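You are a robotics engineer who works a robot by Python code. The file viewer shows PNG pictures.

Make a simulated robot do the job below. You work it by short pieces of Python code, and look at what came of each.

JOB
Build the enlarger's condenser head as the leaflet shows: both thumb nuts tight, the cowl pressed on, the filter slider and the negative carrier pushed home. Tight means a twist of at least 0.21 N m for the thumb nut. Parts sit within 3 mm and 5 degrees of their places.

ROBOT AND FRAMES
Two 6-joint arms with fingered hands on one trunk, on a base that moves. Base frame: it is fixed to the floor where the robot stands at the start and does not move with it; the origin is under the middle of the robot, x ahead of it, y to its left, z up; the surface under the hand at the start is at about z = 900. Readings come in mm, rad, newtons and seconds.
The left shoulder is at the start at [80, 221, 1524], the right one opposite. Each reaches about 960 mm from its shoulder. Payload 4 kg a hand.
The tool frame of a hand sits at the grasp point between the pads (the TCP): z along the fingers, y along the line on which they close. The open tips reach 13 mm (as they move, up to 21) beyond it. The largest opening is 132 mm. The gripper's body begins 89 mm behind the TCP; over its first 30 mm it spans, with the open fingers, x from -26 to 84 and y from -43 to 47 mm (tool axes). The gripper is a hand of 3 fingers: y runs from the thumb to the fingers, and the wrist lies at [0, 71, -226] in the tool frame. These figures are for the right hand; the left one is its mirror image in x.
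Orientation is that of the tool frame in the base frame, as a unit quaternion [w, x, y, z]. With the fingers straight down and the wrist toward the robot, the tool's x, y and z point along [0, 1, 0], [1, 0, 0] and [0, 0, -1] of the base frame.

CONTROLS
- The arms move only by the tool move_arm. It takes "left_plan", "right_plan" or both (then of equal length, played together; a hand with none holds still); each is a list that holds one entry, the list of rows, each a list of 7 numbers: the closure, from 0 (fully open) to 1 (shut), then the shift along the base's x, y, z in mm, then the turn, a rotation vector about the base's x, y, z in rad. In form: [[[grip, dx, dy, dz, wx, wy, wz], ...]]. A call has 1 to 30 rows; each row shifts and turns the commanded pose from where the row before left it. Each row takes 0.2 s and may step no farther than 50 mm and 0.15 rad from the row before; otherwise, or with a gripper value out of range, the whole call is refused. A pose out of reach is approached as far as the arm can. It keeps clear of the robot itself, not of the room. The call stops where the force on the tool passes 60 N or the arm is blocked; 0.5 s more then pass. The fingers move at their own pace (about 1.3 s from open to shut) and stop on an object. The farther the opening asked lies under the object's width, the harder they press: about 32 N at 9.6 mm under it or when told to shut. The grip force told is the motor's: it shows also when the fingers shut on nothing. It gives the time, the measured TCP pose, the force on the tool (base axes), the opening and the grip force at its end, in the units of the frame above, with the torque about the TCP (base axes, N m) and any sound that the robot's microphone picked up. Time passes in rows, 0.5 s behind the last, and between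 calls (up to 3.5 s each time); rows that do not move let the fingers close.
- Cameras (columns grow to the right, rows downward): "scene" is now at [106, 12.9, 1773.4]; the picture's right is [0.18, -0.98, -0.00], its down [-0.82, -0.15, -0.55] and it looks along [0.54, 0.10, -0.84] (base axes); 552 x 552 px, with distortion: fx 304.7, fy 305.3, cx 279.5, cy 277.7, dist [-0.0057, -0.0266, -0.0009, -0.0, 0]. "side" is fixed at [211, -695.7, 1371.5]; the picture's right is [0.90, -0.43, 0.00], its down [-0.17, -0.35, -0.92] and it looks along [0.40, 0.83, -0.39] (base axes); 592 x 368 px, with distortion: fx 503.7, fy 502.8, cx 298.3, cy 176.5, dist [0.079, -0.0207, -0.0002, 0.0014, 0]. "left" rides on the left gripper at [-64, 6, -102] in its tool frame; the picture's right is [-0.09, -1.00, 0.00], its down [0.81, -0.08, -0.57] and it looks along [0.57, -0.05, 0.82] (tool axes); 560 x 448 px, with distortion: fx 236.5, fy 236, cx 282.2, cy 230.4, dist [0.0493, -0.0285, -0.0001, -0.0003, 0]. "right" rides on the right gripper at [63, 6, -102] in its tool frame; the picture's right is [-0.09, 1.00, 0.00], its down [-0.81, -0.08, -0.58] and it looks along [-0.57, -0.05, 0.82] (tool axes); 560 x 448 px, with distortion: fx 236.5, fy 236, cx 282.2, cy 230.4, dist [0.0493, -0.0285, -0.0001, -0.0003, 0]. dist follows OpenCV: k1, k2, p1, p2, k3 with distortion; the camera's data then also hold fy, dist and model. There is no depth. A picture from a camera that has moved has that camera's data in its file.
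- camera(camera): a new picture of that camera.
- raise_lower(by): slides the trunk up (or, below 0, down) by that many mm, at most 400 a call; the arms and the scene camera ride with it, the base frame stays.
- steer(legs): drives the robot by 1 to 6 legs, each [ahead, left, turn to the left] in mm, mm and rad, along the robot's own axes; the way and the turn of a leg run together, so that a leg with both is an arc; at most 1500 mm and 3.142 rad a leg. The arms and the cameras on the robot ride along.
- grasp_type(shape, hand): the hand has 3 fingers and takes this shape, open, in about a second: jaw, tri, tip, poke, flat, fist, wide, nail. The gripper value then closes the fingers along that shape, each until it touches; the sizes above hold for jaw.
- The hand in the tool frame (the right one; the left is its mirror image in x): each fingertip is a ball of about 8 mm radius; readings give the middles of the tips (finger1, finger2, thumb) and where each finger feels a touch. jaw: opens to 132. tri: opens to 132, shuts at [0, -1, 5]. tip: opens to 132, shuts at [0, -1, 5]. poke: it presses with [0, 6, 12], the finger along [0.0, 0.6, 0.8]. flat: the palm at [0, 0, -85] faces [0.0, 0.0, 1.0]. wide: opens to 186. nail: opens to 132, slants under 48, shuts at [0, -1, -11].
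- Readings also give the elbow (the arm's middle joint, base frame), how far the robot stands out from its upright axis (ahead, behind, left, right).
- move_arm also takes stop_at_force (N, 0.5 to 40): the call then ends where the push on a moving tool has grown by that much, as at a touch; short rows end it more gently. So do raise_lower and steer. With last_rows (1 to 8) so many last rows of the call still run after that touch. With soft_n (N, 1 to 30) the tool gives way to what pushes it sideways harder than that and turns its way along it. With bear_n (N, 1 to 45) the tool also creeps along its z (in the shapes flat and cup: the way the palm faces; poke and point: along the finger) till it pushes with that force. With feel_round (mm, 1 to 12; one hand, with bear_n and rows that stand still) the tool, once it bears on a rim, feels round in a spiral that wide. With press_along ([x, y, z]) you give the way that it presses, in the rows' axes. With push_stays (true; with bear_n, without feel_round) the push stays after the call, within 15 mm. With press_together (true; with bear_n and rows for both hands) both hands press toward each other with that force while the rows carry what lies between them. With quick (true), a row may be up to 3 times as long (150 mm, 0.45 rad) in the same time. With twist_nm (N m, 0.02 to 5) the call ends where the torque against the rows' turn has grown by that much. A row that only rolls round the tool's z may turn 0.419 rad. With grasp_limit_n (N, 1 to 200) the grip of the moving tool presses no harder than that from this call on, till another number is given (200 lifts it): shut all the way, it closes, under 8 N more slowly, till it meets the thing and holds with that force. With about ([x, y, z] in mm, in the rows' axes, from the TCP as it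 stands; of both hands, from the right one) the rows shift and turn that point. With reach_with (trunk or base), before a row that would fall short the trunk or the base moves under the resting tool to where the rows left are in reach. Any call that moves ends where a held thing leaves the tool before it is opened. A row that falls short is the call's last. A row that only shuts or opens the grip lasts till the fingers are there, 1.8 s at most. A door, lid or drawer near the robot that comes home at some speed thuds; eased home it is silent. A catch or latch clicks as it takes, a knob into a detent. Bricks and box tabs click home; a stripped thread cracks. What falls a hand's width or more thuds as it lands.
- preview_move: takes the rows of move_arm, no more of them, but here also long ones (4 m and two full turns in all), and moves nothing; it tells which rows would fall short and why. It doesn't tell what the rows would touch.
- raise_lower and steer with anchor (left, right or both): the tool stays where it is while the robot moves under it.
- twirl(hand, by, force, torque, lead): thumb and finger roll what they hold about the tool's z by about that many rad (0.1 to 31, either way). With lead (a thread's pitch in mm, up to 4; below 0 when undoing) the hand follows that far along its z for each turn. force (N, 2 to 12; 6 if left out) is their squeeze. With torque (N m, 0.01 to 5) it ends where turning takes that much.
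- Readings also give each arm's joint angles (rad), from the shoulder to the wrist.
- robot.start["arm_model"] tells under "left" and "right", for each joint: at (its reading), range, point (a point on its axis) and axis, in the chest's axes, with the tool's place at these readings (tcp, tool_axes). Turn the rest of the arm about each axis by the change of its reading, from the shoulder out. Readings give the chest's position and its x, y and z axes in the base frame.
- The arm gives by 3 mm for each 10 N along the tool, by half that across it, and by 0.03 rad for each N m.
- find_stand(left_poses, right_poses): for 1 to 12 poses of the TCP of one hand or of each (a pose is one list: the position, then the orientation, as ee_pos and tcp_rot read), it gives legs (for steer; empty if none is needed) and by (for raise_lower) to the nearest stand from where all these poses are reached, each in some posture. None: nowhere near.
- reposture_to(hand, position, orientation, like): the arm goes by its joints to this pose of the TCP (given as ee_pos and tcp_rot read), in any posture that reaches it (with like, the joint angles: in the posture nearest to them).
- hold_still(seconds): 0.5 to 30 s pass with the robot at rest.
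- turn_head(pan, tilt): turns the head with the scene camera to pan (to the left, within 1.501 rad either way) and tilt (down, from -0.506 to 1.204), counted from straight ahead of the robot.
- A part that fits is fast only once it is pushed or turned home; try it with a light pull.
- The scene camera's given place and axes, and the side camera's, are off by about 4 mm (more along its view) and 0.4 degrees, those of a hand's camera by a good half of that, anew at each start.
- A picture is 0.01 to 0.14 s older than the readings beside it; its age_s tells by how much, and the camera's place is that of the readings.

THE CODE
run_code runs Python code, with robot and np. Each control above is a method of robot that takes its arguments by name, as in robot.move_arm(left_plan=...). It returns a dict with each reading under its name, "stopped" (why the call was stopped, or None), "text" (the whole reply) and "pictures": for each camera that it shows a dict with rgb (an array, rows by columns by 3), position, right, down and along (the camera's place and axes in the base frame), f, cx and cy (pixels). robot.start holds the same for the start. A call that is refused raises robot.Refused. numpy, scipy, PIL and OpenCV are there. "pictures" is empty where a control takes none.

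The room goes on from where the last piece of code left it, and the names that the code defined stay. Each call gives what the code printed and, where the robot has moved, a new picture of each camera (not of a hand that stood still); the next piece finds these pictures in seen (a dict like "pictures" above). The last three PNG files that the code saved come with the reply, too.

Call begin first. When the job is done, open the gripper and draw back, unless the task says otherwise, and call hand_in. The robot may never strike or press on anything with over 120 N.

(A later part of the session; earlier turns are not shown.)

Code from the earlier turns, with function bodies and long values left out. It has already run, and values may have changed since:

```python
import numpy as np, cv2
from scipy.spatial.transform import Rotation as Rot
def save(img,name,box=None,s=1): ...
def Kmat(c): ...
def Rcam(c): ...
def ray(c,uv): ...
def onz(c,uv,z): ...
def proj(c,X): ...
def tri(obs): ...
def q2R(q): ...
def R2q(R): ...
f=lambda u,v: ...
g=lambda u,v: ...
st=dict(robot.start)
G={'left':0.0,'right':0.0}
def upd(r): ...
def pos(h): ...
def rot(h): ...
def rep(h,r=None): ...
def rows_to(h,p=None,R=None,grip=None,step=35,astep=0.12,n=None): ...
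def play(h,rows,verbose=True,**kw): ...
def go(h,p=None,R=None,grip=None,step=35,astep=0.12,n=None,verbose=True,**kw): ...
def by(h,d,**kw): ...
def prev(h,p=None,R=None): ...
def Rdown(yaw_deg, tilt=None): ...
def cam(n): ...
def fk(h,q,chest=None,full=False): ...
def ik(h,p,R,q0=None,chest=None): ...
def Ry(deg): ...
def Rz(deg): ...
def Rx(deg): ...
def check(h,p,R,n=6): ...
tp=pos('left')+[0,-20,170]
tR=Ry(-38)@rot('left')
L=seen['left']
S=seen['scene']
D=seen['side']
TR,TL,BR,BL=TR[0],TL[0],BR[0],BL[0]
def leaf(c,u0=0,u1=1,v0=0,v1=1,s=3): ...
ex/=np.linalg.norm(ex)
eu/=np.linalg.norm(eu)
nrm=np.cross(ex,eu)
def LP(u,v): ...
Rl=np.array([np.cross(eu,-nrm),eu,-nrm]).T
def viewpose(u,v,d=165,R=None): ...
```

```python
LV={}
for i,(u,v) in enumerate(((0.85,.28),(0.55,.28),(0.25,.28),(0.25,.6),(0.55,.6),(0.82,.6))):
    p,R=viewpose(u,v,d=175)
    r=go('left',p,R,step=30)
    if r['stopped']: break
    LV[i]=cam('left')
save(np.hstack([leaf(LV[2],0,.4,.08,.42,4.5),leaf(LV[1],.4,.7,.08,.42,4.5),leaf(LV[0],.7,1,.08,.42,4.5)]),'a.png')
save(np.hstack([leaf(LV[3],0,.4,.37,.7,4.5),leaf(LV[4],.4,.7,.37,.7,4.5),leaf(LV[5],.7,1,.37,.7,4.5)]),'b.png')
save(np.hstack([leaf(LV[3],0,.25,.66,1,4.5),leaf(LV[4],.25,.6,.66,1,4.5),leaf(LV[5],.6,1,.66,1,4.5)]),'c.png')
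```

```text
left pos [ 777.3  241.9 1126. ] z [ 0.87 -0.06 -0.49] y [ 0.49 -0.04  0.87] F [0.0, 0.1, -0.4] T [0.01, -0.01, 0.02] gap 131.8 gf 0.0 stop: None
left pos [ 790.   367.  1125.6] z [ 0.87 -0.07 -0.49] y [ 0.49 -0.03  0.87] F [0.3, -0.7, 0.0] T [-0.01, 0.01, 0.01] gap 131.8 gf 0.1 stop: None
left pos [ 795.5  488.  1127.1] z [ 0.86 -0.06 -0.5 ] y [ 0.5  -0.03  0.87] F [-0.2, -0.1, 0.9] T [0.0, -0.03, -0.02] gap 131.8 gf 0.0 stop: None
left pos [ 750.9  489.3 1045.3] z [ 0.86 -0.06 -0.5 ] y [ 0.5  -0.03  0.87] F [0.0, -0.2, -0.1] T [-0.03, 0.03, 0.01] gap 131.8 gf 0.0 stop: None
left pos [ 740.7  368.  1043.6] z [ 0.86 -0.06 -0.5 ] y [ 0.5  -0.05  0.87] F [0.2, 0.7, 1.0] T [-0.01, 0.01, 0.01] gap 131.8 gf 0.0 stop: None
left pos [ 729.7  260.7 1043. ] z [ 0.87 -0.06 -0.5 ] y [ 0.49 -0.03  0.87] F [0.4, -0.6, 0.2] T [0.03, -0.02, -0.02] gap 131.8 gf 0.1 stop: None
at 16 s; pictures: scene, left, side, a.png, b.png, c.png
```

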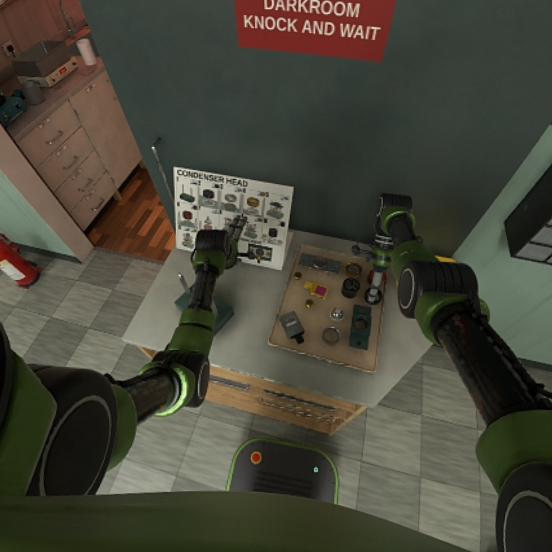

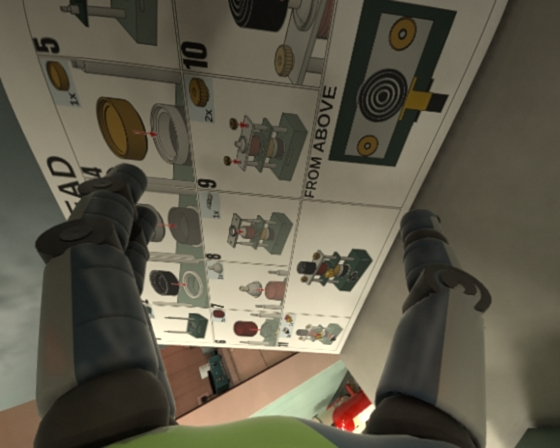

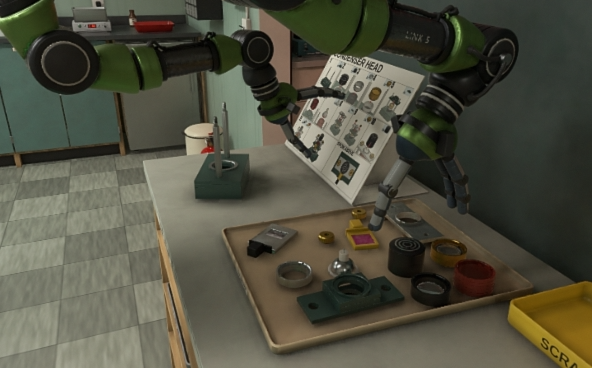

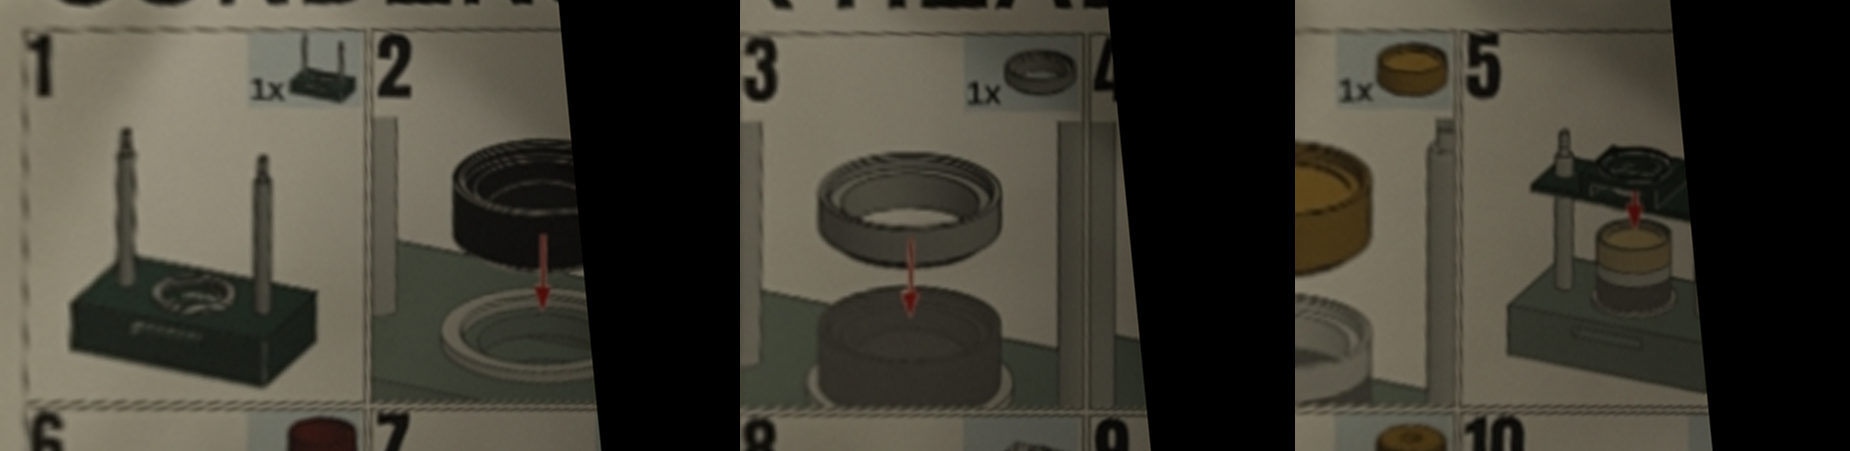

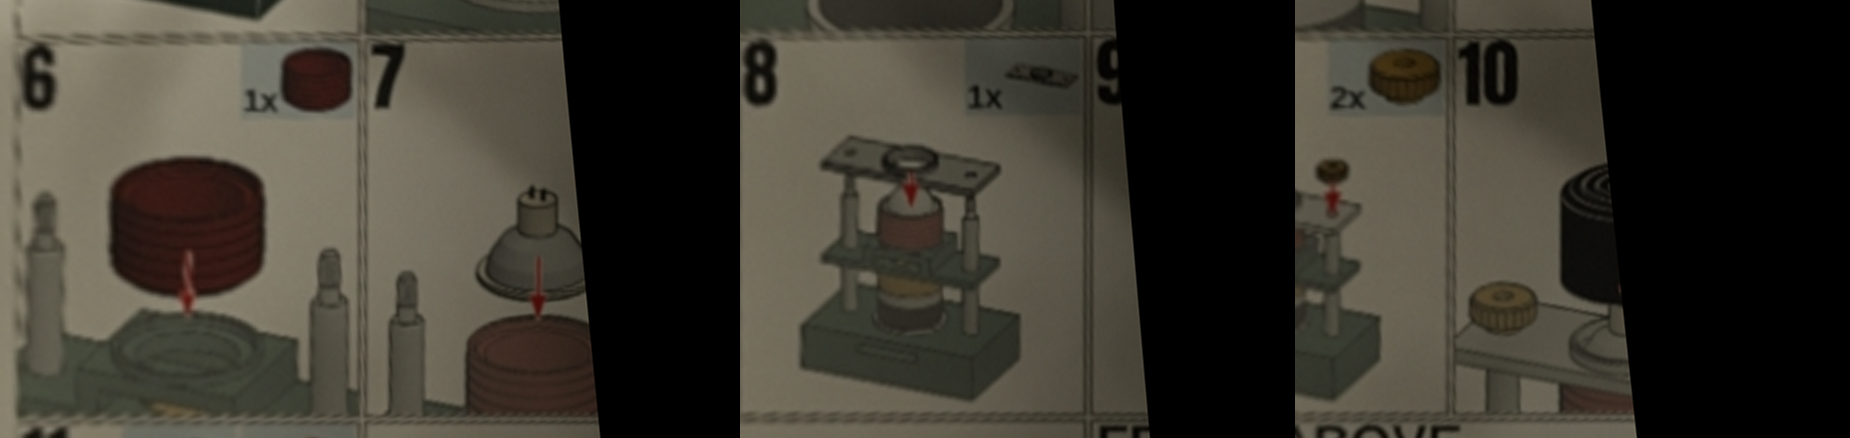

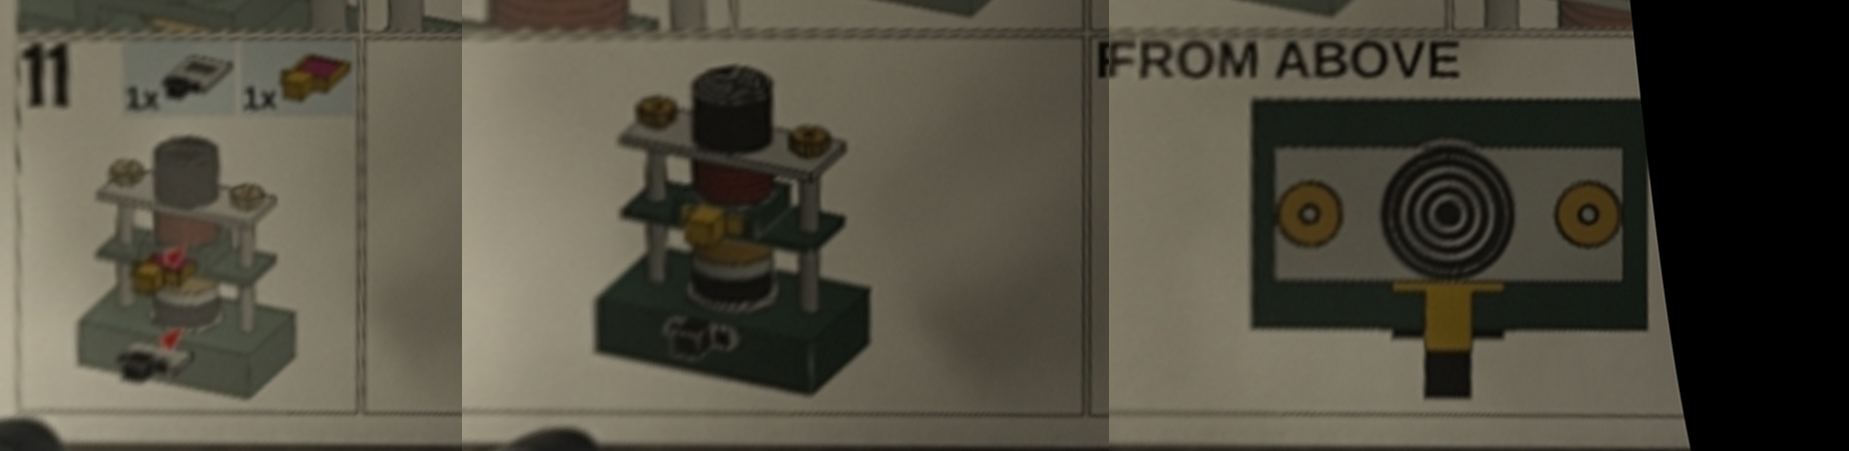

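```python
def gam(im,g=0.65): return (255*(im/255.)**g).astype(np.uint8)
save(gam(np.hstack([leaf(LV[1],0.2,.42,.08,.40,6),leaf(LV[0],.58,.8,.08,.40,6),leaf(LV[0],.78,.94,.08,.40,6)])),'a.png')
save(gam(np.hstack([leaf(LV[4],0.2,.42,.37,.7,6),leaf(LV[5],.58,.8,.37,.7,6),leaf(LV[0],.78,.98,.37,.7,6)])),'b.png')
save(gam(np.hstack([leaf(LV[3],0.02,.22,.68,1,8),leaf(LV[4],.28,.52,.68,1,8)])),'c.png')
```

```text
at 16 s; pictures: a.png, b.png, c.png
```

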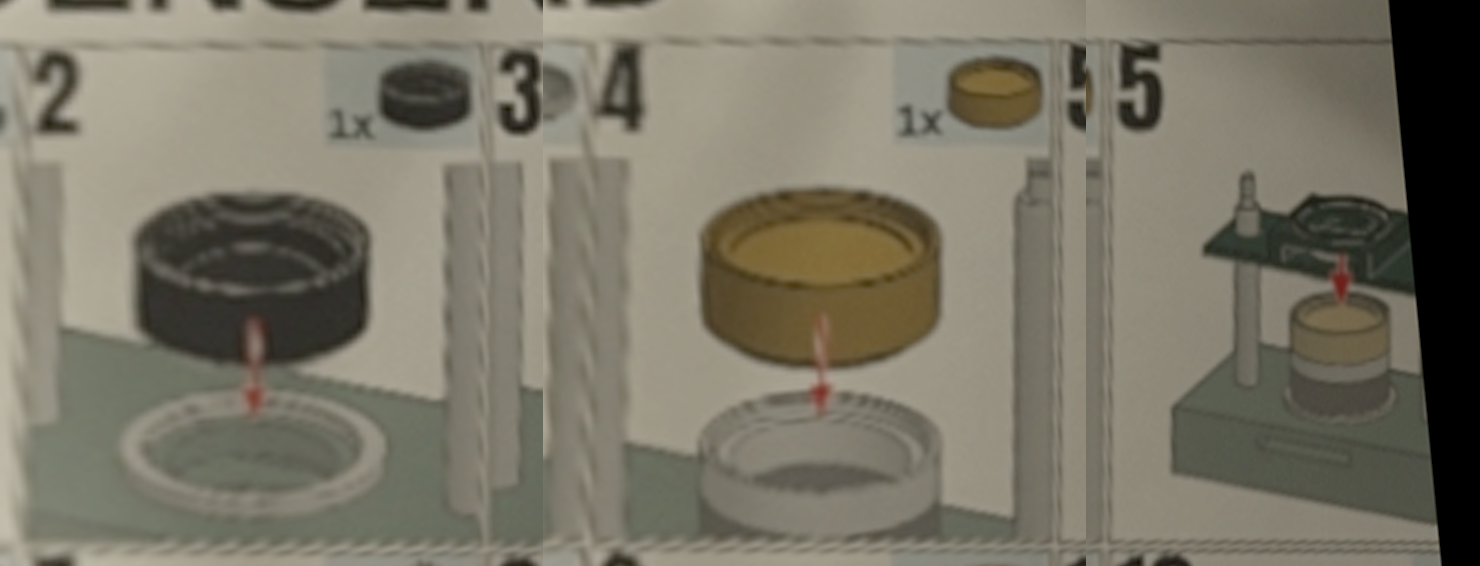

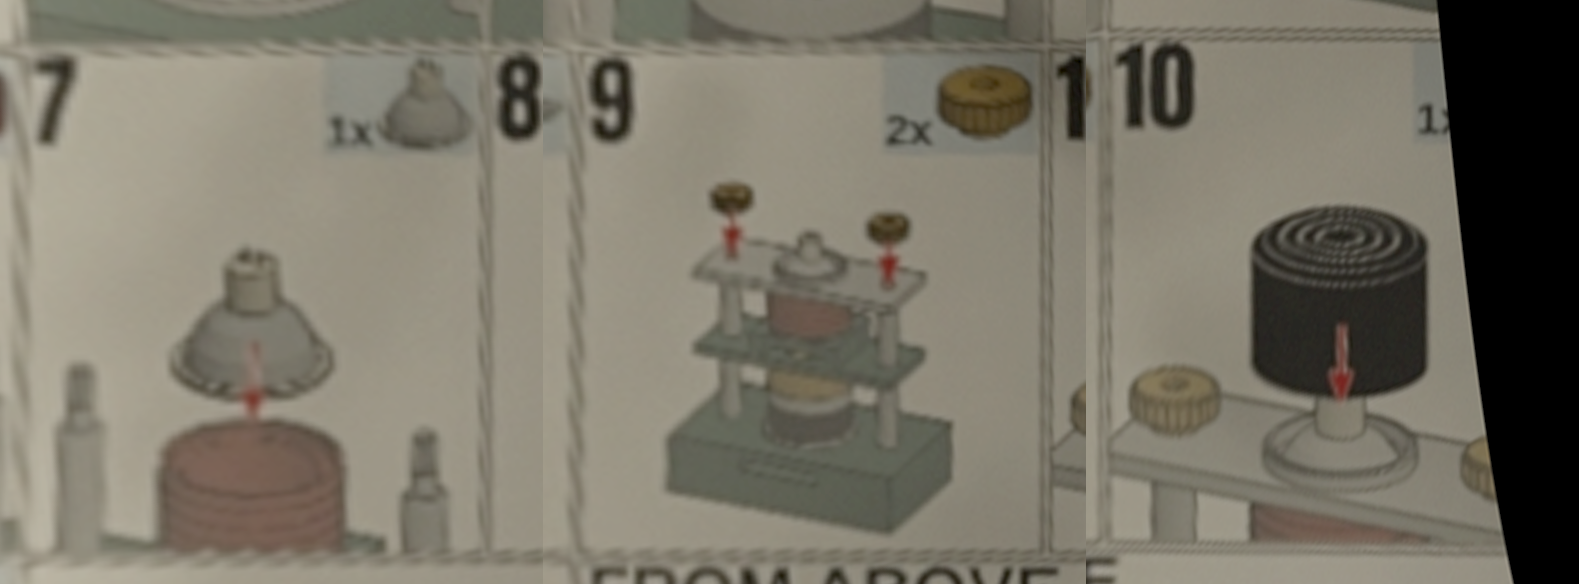

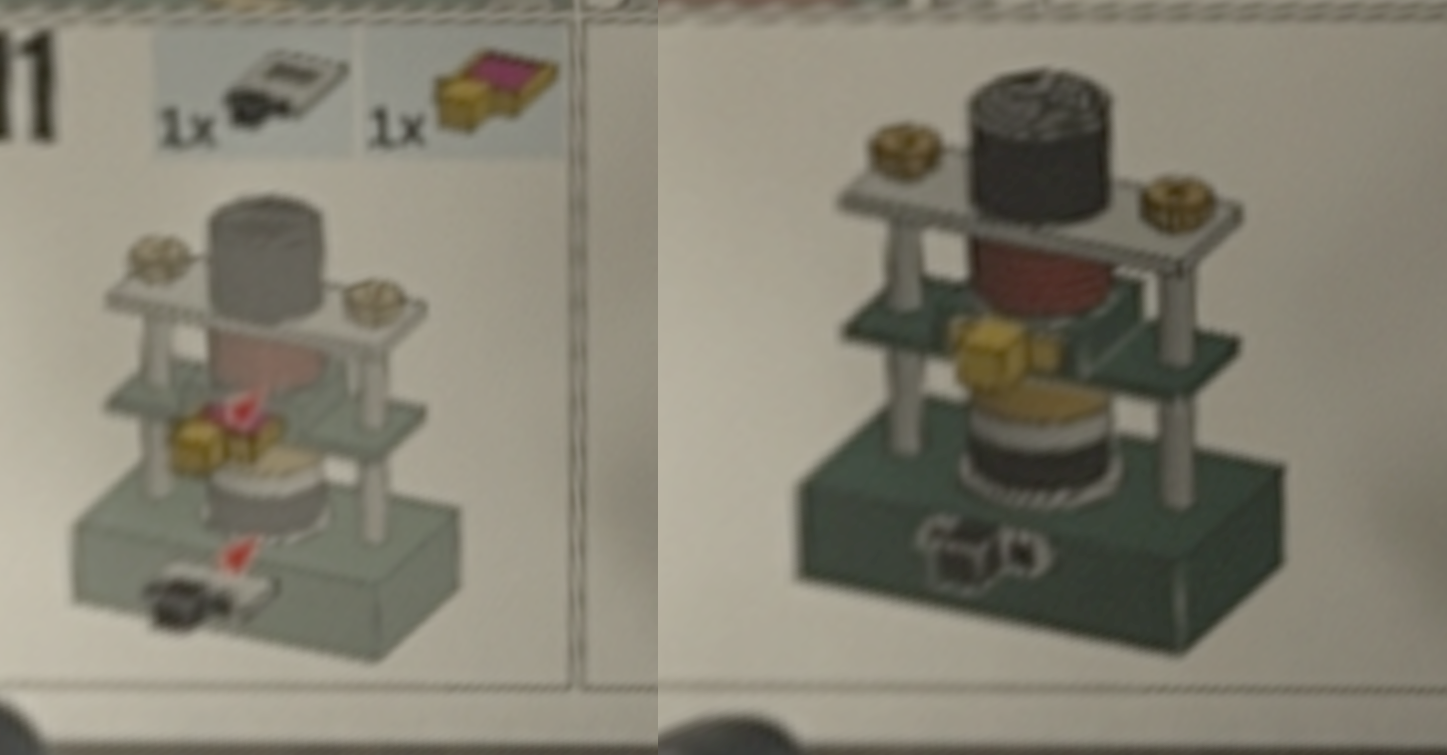

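```python
go('left',[680,260,1200],Ry(-8)@rot('left'),step=30)
upd(robot.turn_head(pan=1.3,tilt=1.1)); a=cam('scene')
upd(robot.turn_head(pan=-1.3,tilt=1.1)); b=cam('scene')
upd(robot.turn_head(pan=0.1,tilt=1.0))
save(np.hstack([a['rgb'],b['rgb']]),'a.png',None,1.4)
S=cam('scene')
```

```text
left pos [ 682.   258.8 1200.1] z [ 0.93 -0.06 -0.37] y [ 0.37 -0.03  0.93] F [-0.2, 0.8, 1.2] T [0.03, 0.0, 0.01] gap 131.8 gf 0.1 stop: None
at 24 s; pictures: scene, left, side, a.png
```

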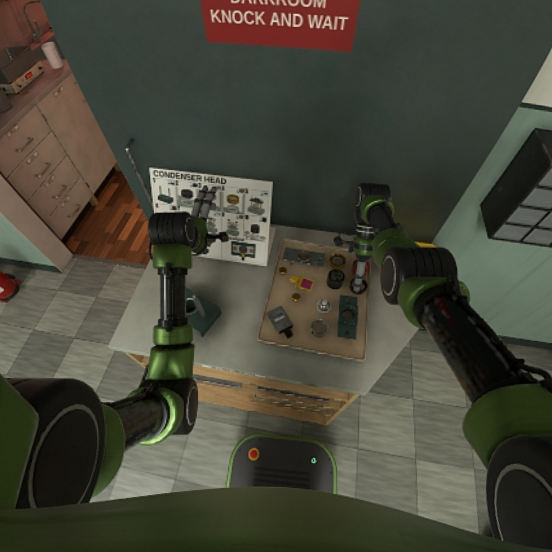

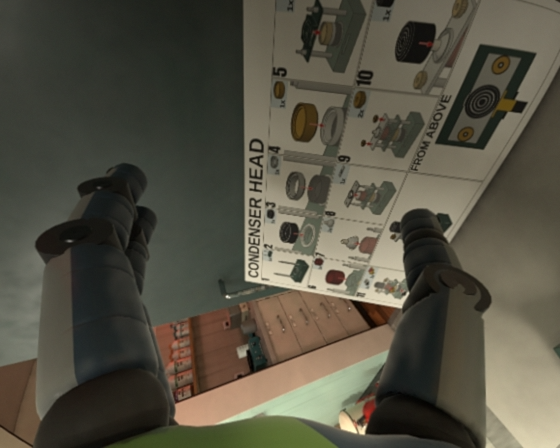

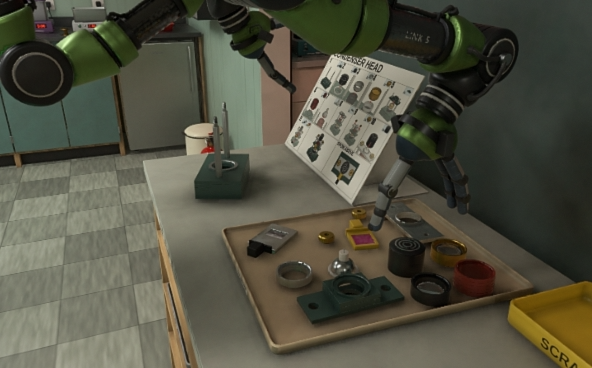

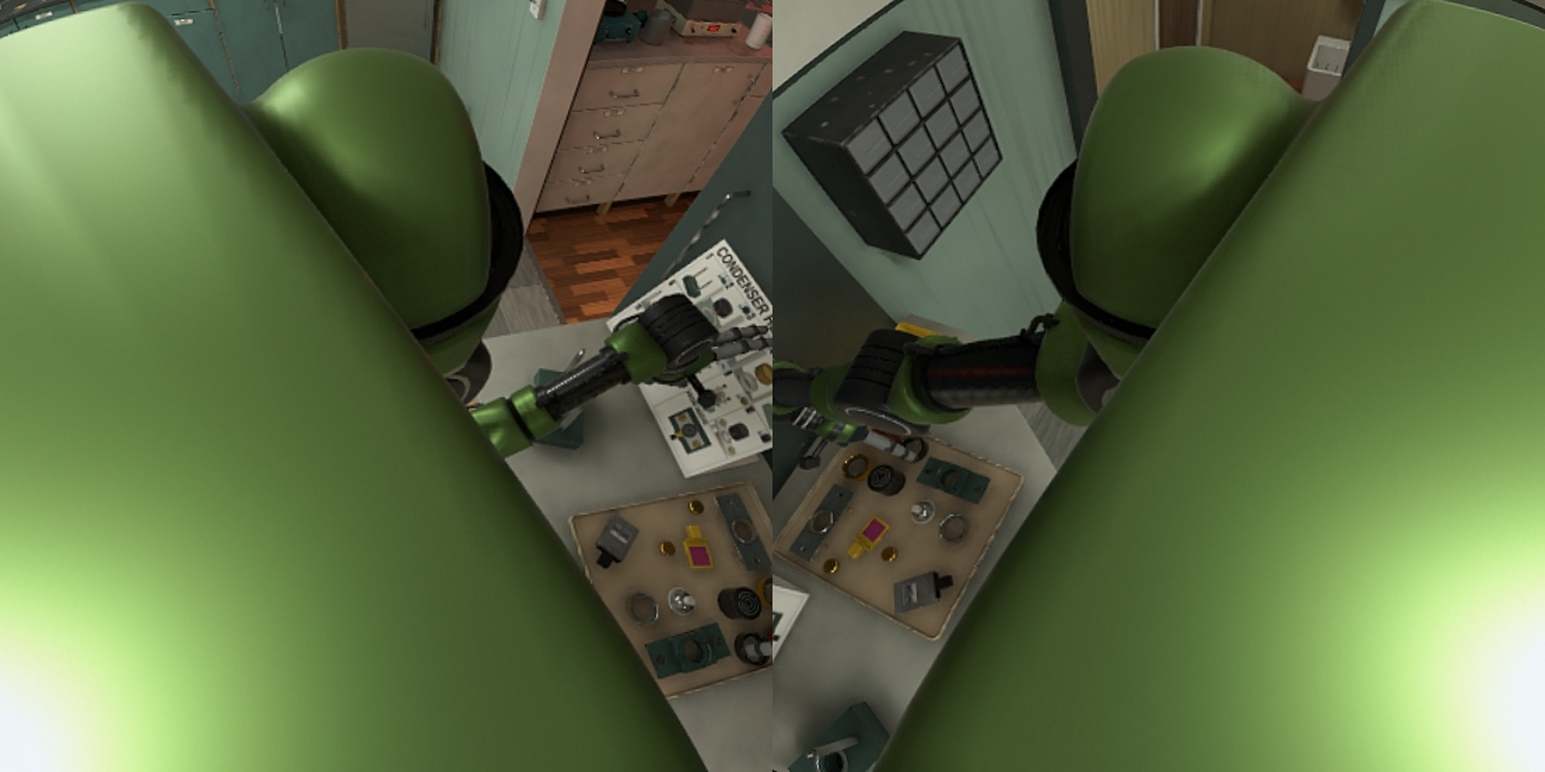

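```python
def handpts(h):
    s=1 if h=='right' else -1
    return np.array([[20,82,13],[-20,82,13],[0,-84,13],[s*84,20,-90],[s*84,-20,-90],[s*84,0,-125],[0,0,13]],float)
def jpath(h,q1,n=None,q0=None):
    q0=np.array(st[h+'_joint angles']) if q0 is None else np.array(q0)
    if n is None:
        n=4
        while True:
            ps=[fk(h,q0+(q1-q0)*t) for t in np.linspace(0,1,n+1)]
            md=max(np.linalg.norm(a[0]-b[0]) for a,b in zip(ps,ps[1:])); ma=max(Rot.from_matrix(a[1]@b[1].T).magnitude() for a,b in zip(ps,ps[1:]))
            if md<40 and ma<0.13: break
            n=int(np.ceil(n*max(md/39,ma/0.125,1.05)))
    return ps
def jshow(h,q1,q0=None):
    ps=jpath(h,q1,q0=q0)
    for p,R in ps[::max(1,len(ps)//8)]+[ps[-1]]:
        H=p+handpts(h)@R.T
        print(p,'z',R[:,2],'min',H.min(0),'max',H.max(0))
    print(len(ps))
def jgo(h,q1,grip=None,**kw):
    ps=jpath(h,q1); g=G[h] if grip is None else grip
    rows=[[float(g)]+list(map(float,b[0]-a[0]))+list(map(float,Rot.from_matrix(b[1]@a[1].T).as_rotvec())) for a,b in zip(ps,ps[1:])]
    return play(h,rows,**kw)
qr,e,m=ik('right',np.array([560,-120,1080.]),Rdown(110),[-0.43,0.29,0,1.33,-0.69,-1.55,-1.68]);print(qr,e,m)
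jshow('right',qr)
ql,e,m=ik('left',np.array([470,360,1170.]),Rdown(-125),[0.12,0.18,0,2,-.55,-1.69,-2.42]);print(ql,e,m)
jshow('left',ql)
```

```text
[-0.35  0.31  0.    1.6  -0.73 -1.83 -1.79] 5.4908837695980376e-14 0.17586275051637723
[ 655.93 -174.65 1037.79] z [-0. -0. -1.] min [ 571.92 -194.61 1024.74] max [ 737.93  -90.64 1162.79]
[ 666.92 -156.04 1031.16] z [ 0.08  0.06 -0.99] min [ 586.44 -173.95 1010.48] max [ 752.09  -75.35 1159.  ]
[ 670.6  -138.13 1028.54] z [ 0.13  0.12 -0.98] min [ 598.01 -173.14 1001.54] max [ 753.76  -65.35 1155.84]
[ 667.16 -122.39 1029.12] z [ 0.15  0.17 -0.97] min [ 584.63 -172.79  997.87] max [ 743.32  -53.62 1153.92]
[ 657.23 -110.18 1032.36] z [ 0.14  0.2  -0.97] min [ 565.41 -173.41  999.31] max [ 722.08  -31.55 1154.1 ]
[ 641.79 -102.58 1037.99] z [ 0.11  0.21 -0.97] min [ 546.76 -175.46 1005.76] max [ 692.01  -18.44 1157.36]
[ 621.96 -100.37 1046.11] z [ 0.08  0.18 -0.98] min [ 529.09 -179.37 1017.16] max [ 655.46  -15.2  1164.65]
[ 598.84 -103.92 1057.05] z [ 0.04  0.13 -0.99] min [ 509.76 -185.42 1033.45] max [ 614.83  -20.05 1176.76]
[ 573.39 -113.26 1071.37] z [ 0.01  0.05 -1.  ] min [ 486.   -193.82 1054.61] max [ 594.7   -28.32 1194.21]
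[ 560. -120. 1080.] z [-0. -0. -1.] min [ 474.22 -198.94 1067.  ] max [ 588.73  -36.1  1205.  ]
18
[ 0.23  0.09  0.    2.18 -0.45 -1.7  -2.6 ] 8.41928463638076e-09 0.30506633504436054
[ 677.53  257.85 1203.36] z [ 0.93 -0.06 -0.37] min [ 556.13  178.46 1120.48] max [ 720.97  274.43 1274.99]
[ 669.21  253.91 1205.65] z [ 0.91 -0.16 -0.38] min [ 535.57  182.92 1124.42] max [ 713.78  272.41 1278.43]
[ 657.26  251.49 1204.13] z [ 0.87 -0.25 -0.43] min [ 515.08  192.64 1127.36] max [ 700.58  285.45 1274.26]
[ 641.9   251.69 1199.42] z [ 0.81 -0.32 -0.5 ] min [ 495.12  182.59 1129.53] max [ 681.69  299.35 1263.33]
[ 623.42  255.4  1192.45] z [ 0.72 -0.36 -0.59] min [ 476.11  177.68 1131.27] max [ 657.54  314.37 1247.1 ]
[ 602.16  263.18 1184.36] z [ 0.63 -0.38 -0.68] min [ 458.44  180.82 1133.  ] max [ 628.65  330.69 1227.51]
[ 578.5   275.28 1176.44] z [ 0.51 -0.36 -0.78] min [ 442.47  192.21 1135.17] max [ 595.65  348.35 1231.45]
[ 552.91  291.57 1169.95] z [ 0.39 -0.31 -0.87] min [ 428.52  208.19 1138.27] max [ 575.08  367.26 1241.89]
[ 525.9   311.63 1166.1 ] z [ 0.26 -0.23 -0.94] min [ 416.86  226.56 1142.73] max [ 557.    387.2  1256.43]
[ 498.05  334.74 1165.87] z [ 0.13 -0.12 -0.98] min [ 403.19  251.42 1148.88] max [ 537.94  407.85 1274.43]
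[ 470.  360. 1170.] z [ 0. -0. -1.] min [ 389.72  281.36 1157.  ] max [ 518.18  428.81 1295.  ]
[ 470.  360. 1170.] z [ 0. -0. -1.] min [ 389.72  281.36 1157.  ] max [ 518.18  428.81 1295.  ]
21
at 24 s; pictures: none, as the robot has not moved
```

```python
jgo('right',qr); print(st['right_joint angles'])
jgo('left',ql); print(st['left_joint angles'])
```

```text
right pos [ 560.3 -120.  1079.9] z [-0. -0. -1.] y [-0.34  0.94 -0.  ] F [0.7, 0.0, -0.7] T [0.01, 0.01, -0.03] gap 131.9 gf 0.0 stop: None
[-0.353, 0.305, 0.0, 1.609, -0.73, -1.833, -1.792]
left pos [ 473.3  362.3 1168.3] z [-0.  0. -1.] y [-0.57 -0.82 -0.  ] F [0.0, 0.1, 0.0] T [0.01, 0.03, 0.0] gap 131.8 gf 0.0 stop: None
[0.227, 0.098, 0.0, 2.176, -0.452, -1.703, -2.601]
at 34 s; pictures: scene, right, left, side
```

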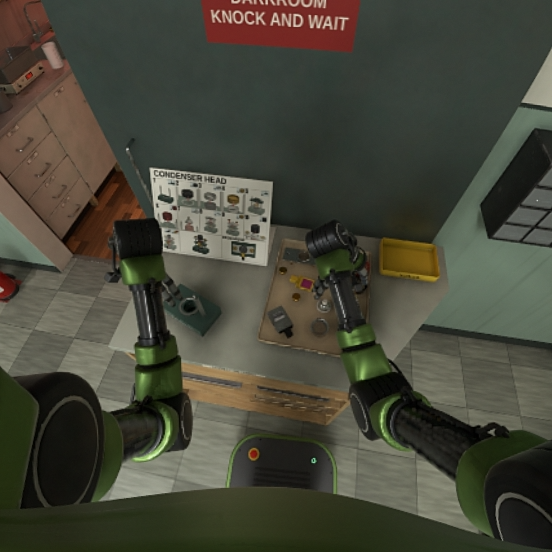

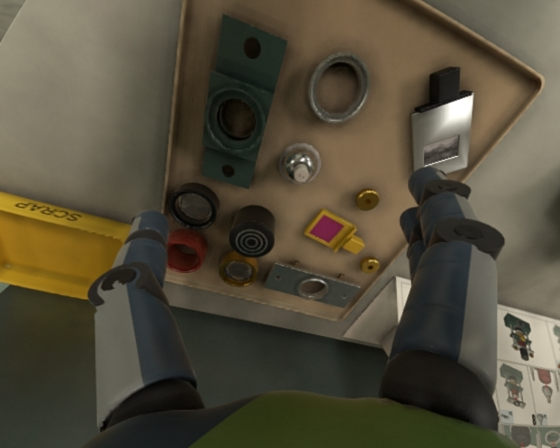

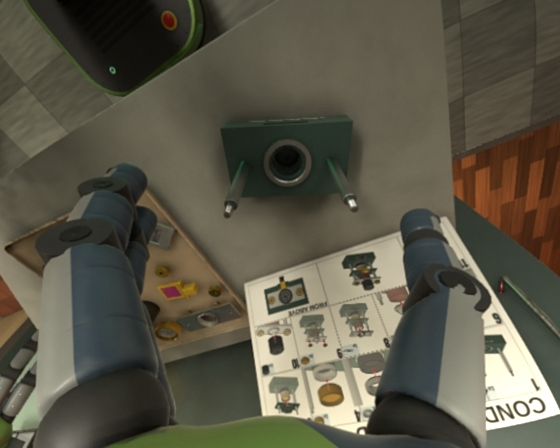

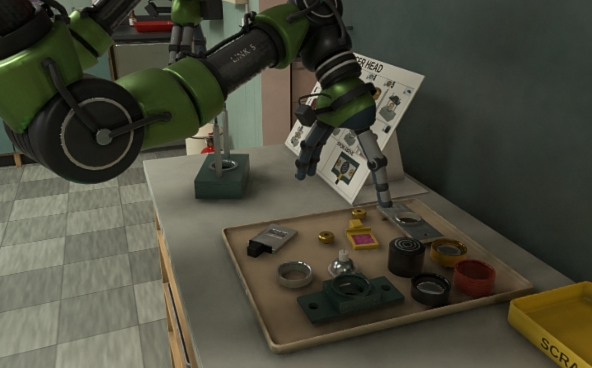

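```python
r=upd(robot.steer(legs=[[0,220,0]])); print(r['text'])
upd(robot.turn_head(pan=-0.15,tilt=1.0))
```

```text
time_s: 36.5
left_ee_pos: [473.8, 575.8, 1168.9]
left_tcp_rot: [-0.001, 0.954, -0.301, -0.002]
left_ft_force: [0.0, -0.6, -0.3]
left_ft_torque: [0.0, -0.01, -0.02]
left_finger_gap: 131.8
left_grasp_force: 0.0
left_shape: jaw
left_fingertips: [[-12.5, 74.3, 5.4], [12.0, 74.3, 5.1], [0.0, -75.0, 4.4]]
left_joint angles: [0.227, 0.099, 0.0, 2.175, -0.452, -1.703, -2.601]
left_elbow: [154.1, 451.5, 1201.7]
right_ee_pos: [559.5, 94.9, 1078.4]
right_tcp_rot: [-0.002, -0.174, 0.985, -0.001]
right_ft_force: [-0.7, -1.1, 0.2]
right_ft_torque: [0.01, 0.0, -0.02]
right_finger_gap: 131.9
right_grasp_force: 0.1
right_shape: jaw
right_fingertips: [[12.0, 73.8, 4.6], [-12.0, 74.4, 4.3], [0.2, -74.8, 4.4]]
right_joint angles: [-0.354, 0.305, 0.0, 1.609, -0.731, -1.834, -1.792]
right_elbow: [218.7, 45.1, 1229.7]
trunk travel left (down, up): [-825.0, 15.0]
robot x, y, heading: [1.7, 215.2, -0.001]
stands out: [599.0, 290.0, 436.0, 313.0]
chest position: [2.8, 214.7, 1573.5]
chest axes: [[1.0, -0.0002, -0.0023], [0.0003, 1.0, 0.0003], [0.0023, -0.0003, 1.0]]
head pan, tilt: [0.099, 1.002]
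at 38 s; pictures: scene, right, left, side
```

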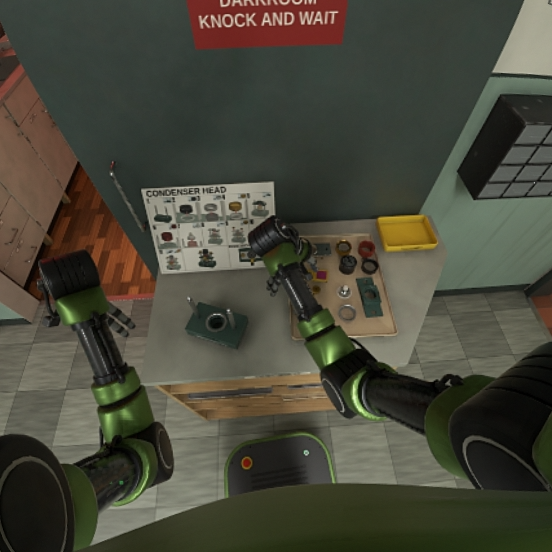

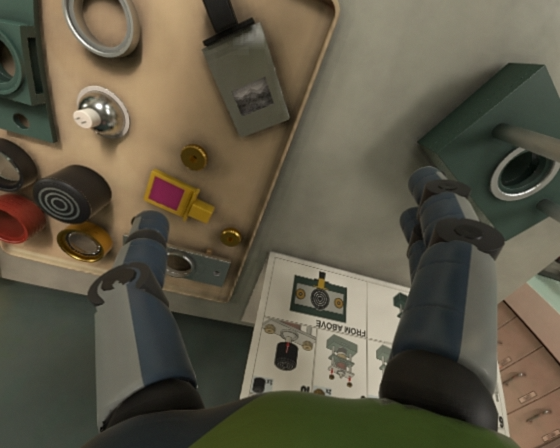

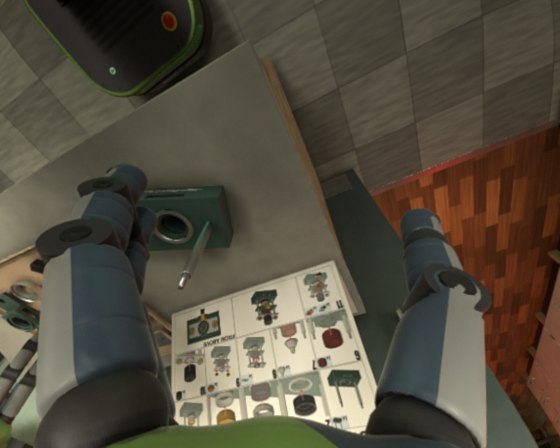

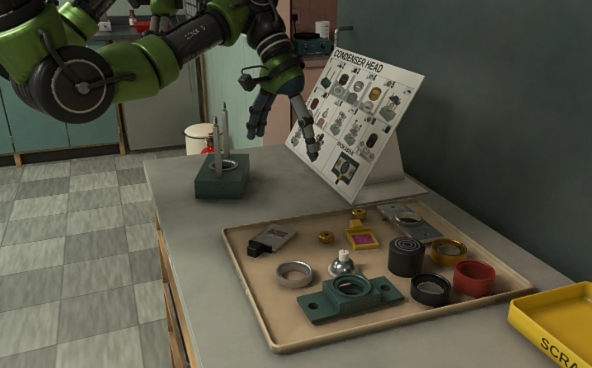

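```python
go('left',[473,600,1230])
upd(robot.raise_lower(by=-70)); rep('right')
def snap(h):
    r=robot.camera(camera=h); c=dict(r['pictures'][h]); 
    upd({k:v for k,v in r.items() if k!='stopped'})
    c['tp']=pos(h);c['tR']=rot(h);c['hand']=h
    return c
r=robot.camera(camera='right');print(r.keys())
views=[((560,20,1010),100),((560,-120,1010),90),((680,-120,1010),110),((680,-20,1010),130),((620,-80,1010),155),((520,-100,1010),150)]
for p,y in views:
    print(p,y,ik('right',np.array(p,float),Rdown(y)))
```

```text
left pos [ 473.7  599.6 1229.5] z [-0.  0. -1.] y [-0.57 -0.82 -0.  ] F [0.3, 0.0, 0.2] T [0.01, -0.02, 0.01] gap 131.8 gf 0.1 stop: None
right pos [ 559.8   94.7 1009.1] z [-0. -0. -1.] y [-0.34  0.94 -0.  ] F [0.7, 0.2, 0.3] T [0.0, 0.02, 0.02] gap 131.9 gf 0.2 stop: None
dict_keys(['stopped', 'text', 'taken', 'pictures'])
(560, 20, 1010) 100 (array([-0.2 ,  0.29,  0.  ,  1.62, -0.73, -1.85, -1.78]), np.float64(1.3955587521059401e-11), np.float64(0.16035881329172974))
(560, -120, 1010) 90 (array([ 0.09,  0.3 ,  0.  ,  1.61, -0.71, -1.77, -1.86]), np.float64(5.4555423216961556e-11), np.float64(0.23731211394719431))
(680, -120, 1010) 110 (array([ 0.08,  0.57,  0.  ,  1.18, -0.63, -1.44, -2.02]), np.float64(1.734437907360985e-13), np.float64(0.5628894591237332))
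(680, -20, 1010) 130 (array([-0.07,  0.51,  0.  ,  1.29, -0.56, -1.37, -2.21]), np.float64(1.306510370750953e-10), np.float64(0.6326909565919976))
(620, -80, 1010) 155 (array([ 0.09,  0.29,  0.  ,  1.62, -0.23, -1.25, -2.8 ]), np.float64(1.2283482252624105e-13), np.float64(0.19889094884996883))
(520, -100, 1010) 150 (array([ 0.16,  0.05,  0.  ,  1.94, -0.24, -1.33, -2.8 ]), np.float64(1.1516430072743549e-11), np.float64(0.205172738932772))
at 40 s; pictures: scene, right, left, side
```

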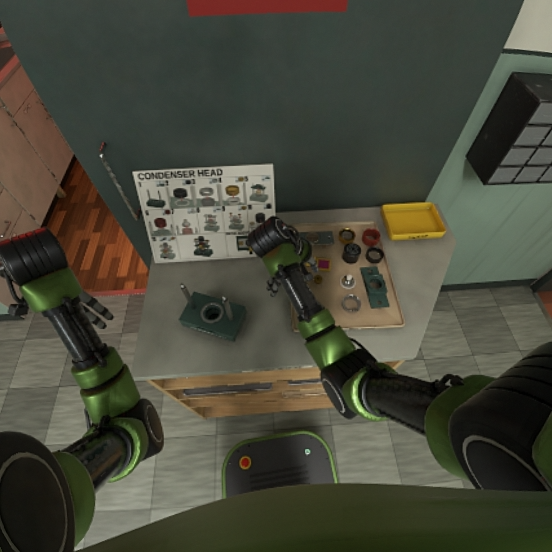

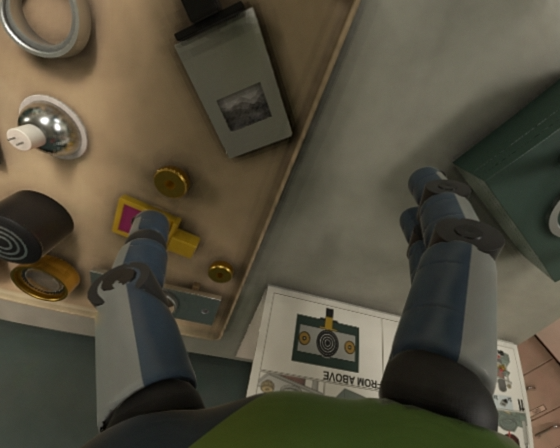

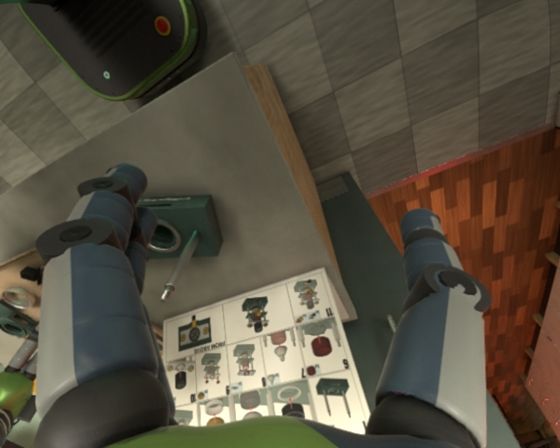

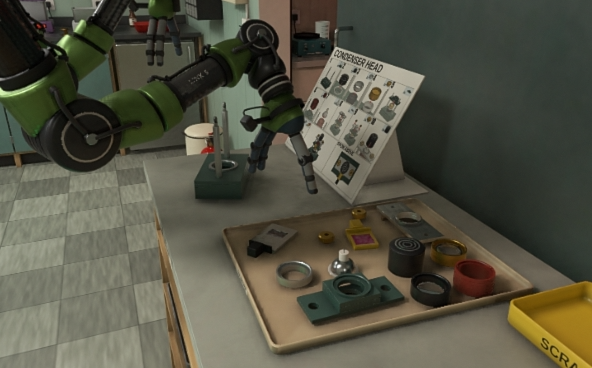

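```python
def snap(h):
    c=dict(robot.camera(camera=h)['pictures'][h])
    c['tp']=pos(h);c['tR']=rot(h);c['hand']=h
    return c
V=[]
views=[((560,20,1010),100),((560,-140,1010),85),((700,-160,1010),85),((700,-20,1010),105),((690,-20,1010),150),((640,-170,1010),150),((520,-130,1010),150),((540,10,1010),160)]
for p,y in views:
    r=go('right',p,Rdown(y),step=30,astep=.1)
    if r['stopped']: break
    robot.hold_still(seconds=.5); upd(robot.hold_still(seconds=.5))
    V.append(snap('right'))
    c=V[-1];print('   cam in tool',c['tR'].T@(c['position']-c['tp']))
save(np.vstack([np.hstack([V[0]['rgb'],V[1]['rgb']]),np.hstack([V[2]['rgb'],V[3]['rgb']])]),'a.png',None,1.5)
save(np.vstack([np.hstack([V[4]['rgb'],V[5]['rgb']]),np.hstack([V[6]['rgb'],V[7]['rgb']])]),'b.png',None,1.5)
```

```text
right pos [ 558.4   22.1 1009.3] z [ 0.01  0.   -1.  ] y [-0.17  0.98 -0.  ] F [-0.9, 0.4, 1.3] T [-0.02, 0.02, -0.01] gap 131.9 gf 0.1 stop: None
   cam in tool [  62.5    4.8 -101.2]
right pos [ 562.  -143.  1010.9] z [-0.01 -0.   -1.  ] y [ 0.09  1.   -0.  ] F [0.3, 0.5, 0.1] T [0.01, -0.02, -0.05] gap 131.9 gf 0.1 stop: None
   cam in tool [  62.25    6.66 -101.49]
right pos [ 701.3 -159.9 1009.2] z [-0.    0.01 -1.  ] y [0.09 1.   0.01] F [-0.2, 0.2, 0.2] T [-0.03, 0.0, 0.05] gap 131.9 gf 0.1 stop: None
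   cam in tool [  61.85    6.33 -101.3 ]
right pos [ 698.6  -20.8 1011.2] z [ 0. -0. -1.] y [-0.26  0.97 -0.  ] F [0.2, 0.8, -0.4] T [0.0, 0.0, 0.02] gap 131.9 gf 0.0 stop: None
   cam in tool [  63.21    7.31 -102.3 ]
right pos [ 692.7  -18.8 1009. ] z [ 0.  0. -1.] y [-0.87  0.5   0.  ] F [0.3, 0.2, -0.3] T [0.01, -0.02, 0.0] gap 131.9 gf 0.1 stop: None
   cam in tool [  61.5     6.52 -102.6 ]
right pos [ 639.2 -167.8 1010.4] z [-0.  0. -1.] y [-0.87  0.5   0.  ] F [-0.7, 0.7, -1.1] T [0.0, 0.04, 0.01] gap 131.9 gf 0.2 stop: None
   cam in tool [  63.19    6.24 -102.  ]
right pos [ 520.1 -128.4 1010.3] z [ 0.  0. -1.] y [-0.87  0.5   0.  ] F [-0.4, 0.1, -0.2] T [0.01, -0.01, 0.0] gap 131.9 gf 0.1 stop: None
   cam in tool [  64.02    5.88 -100.2 ]
right pos [ 539.2    7.1 1009.9] z [-0. -0. -1.] y [-0.94  0.34  0.  ] F [0.7, 0.5, -0.3] T [-0.01, 0.02, -0.01] gap 131.9 gf 0.2 stop: None
   cam in tool [  62.98    5.88 -103.34]
at 62 s; pictures: scene, right, side, a.png, b.png
```

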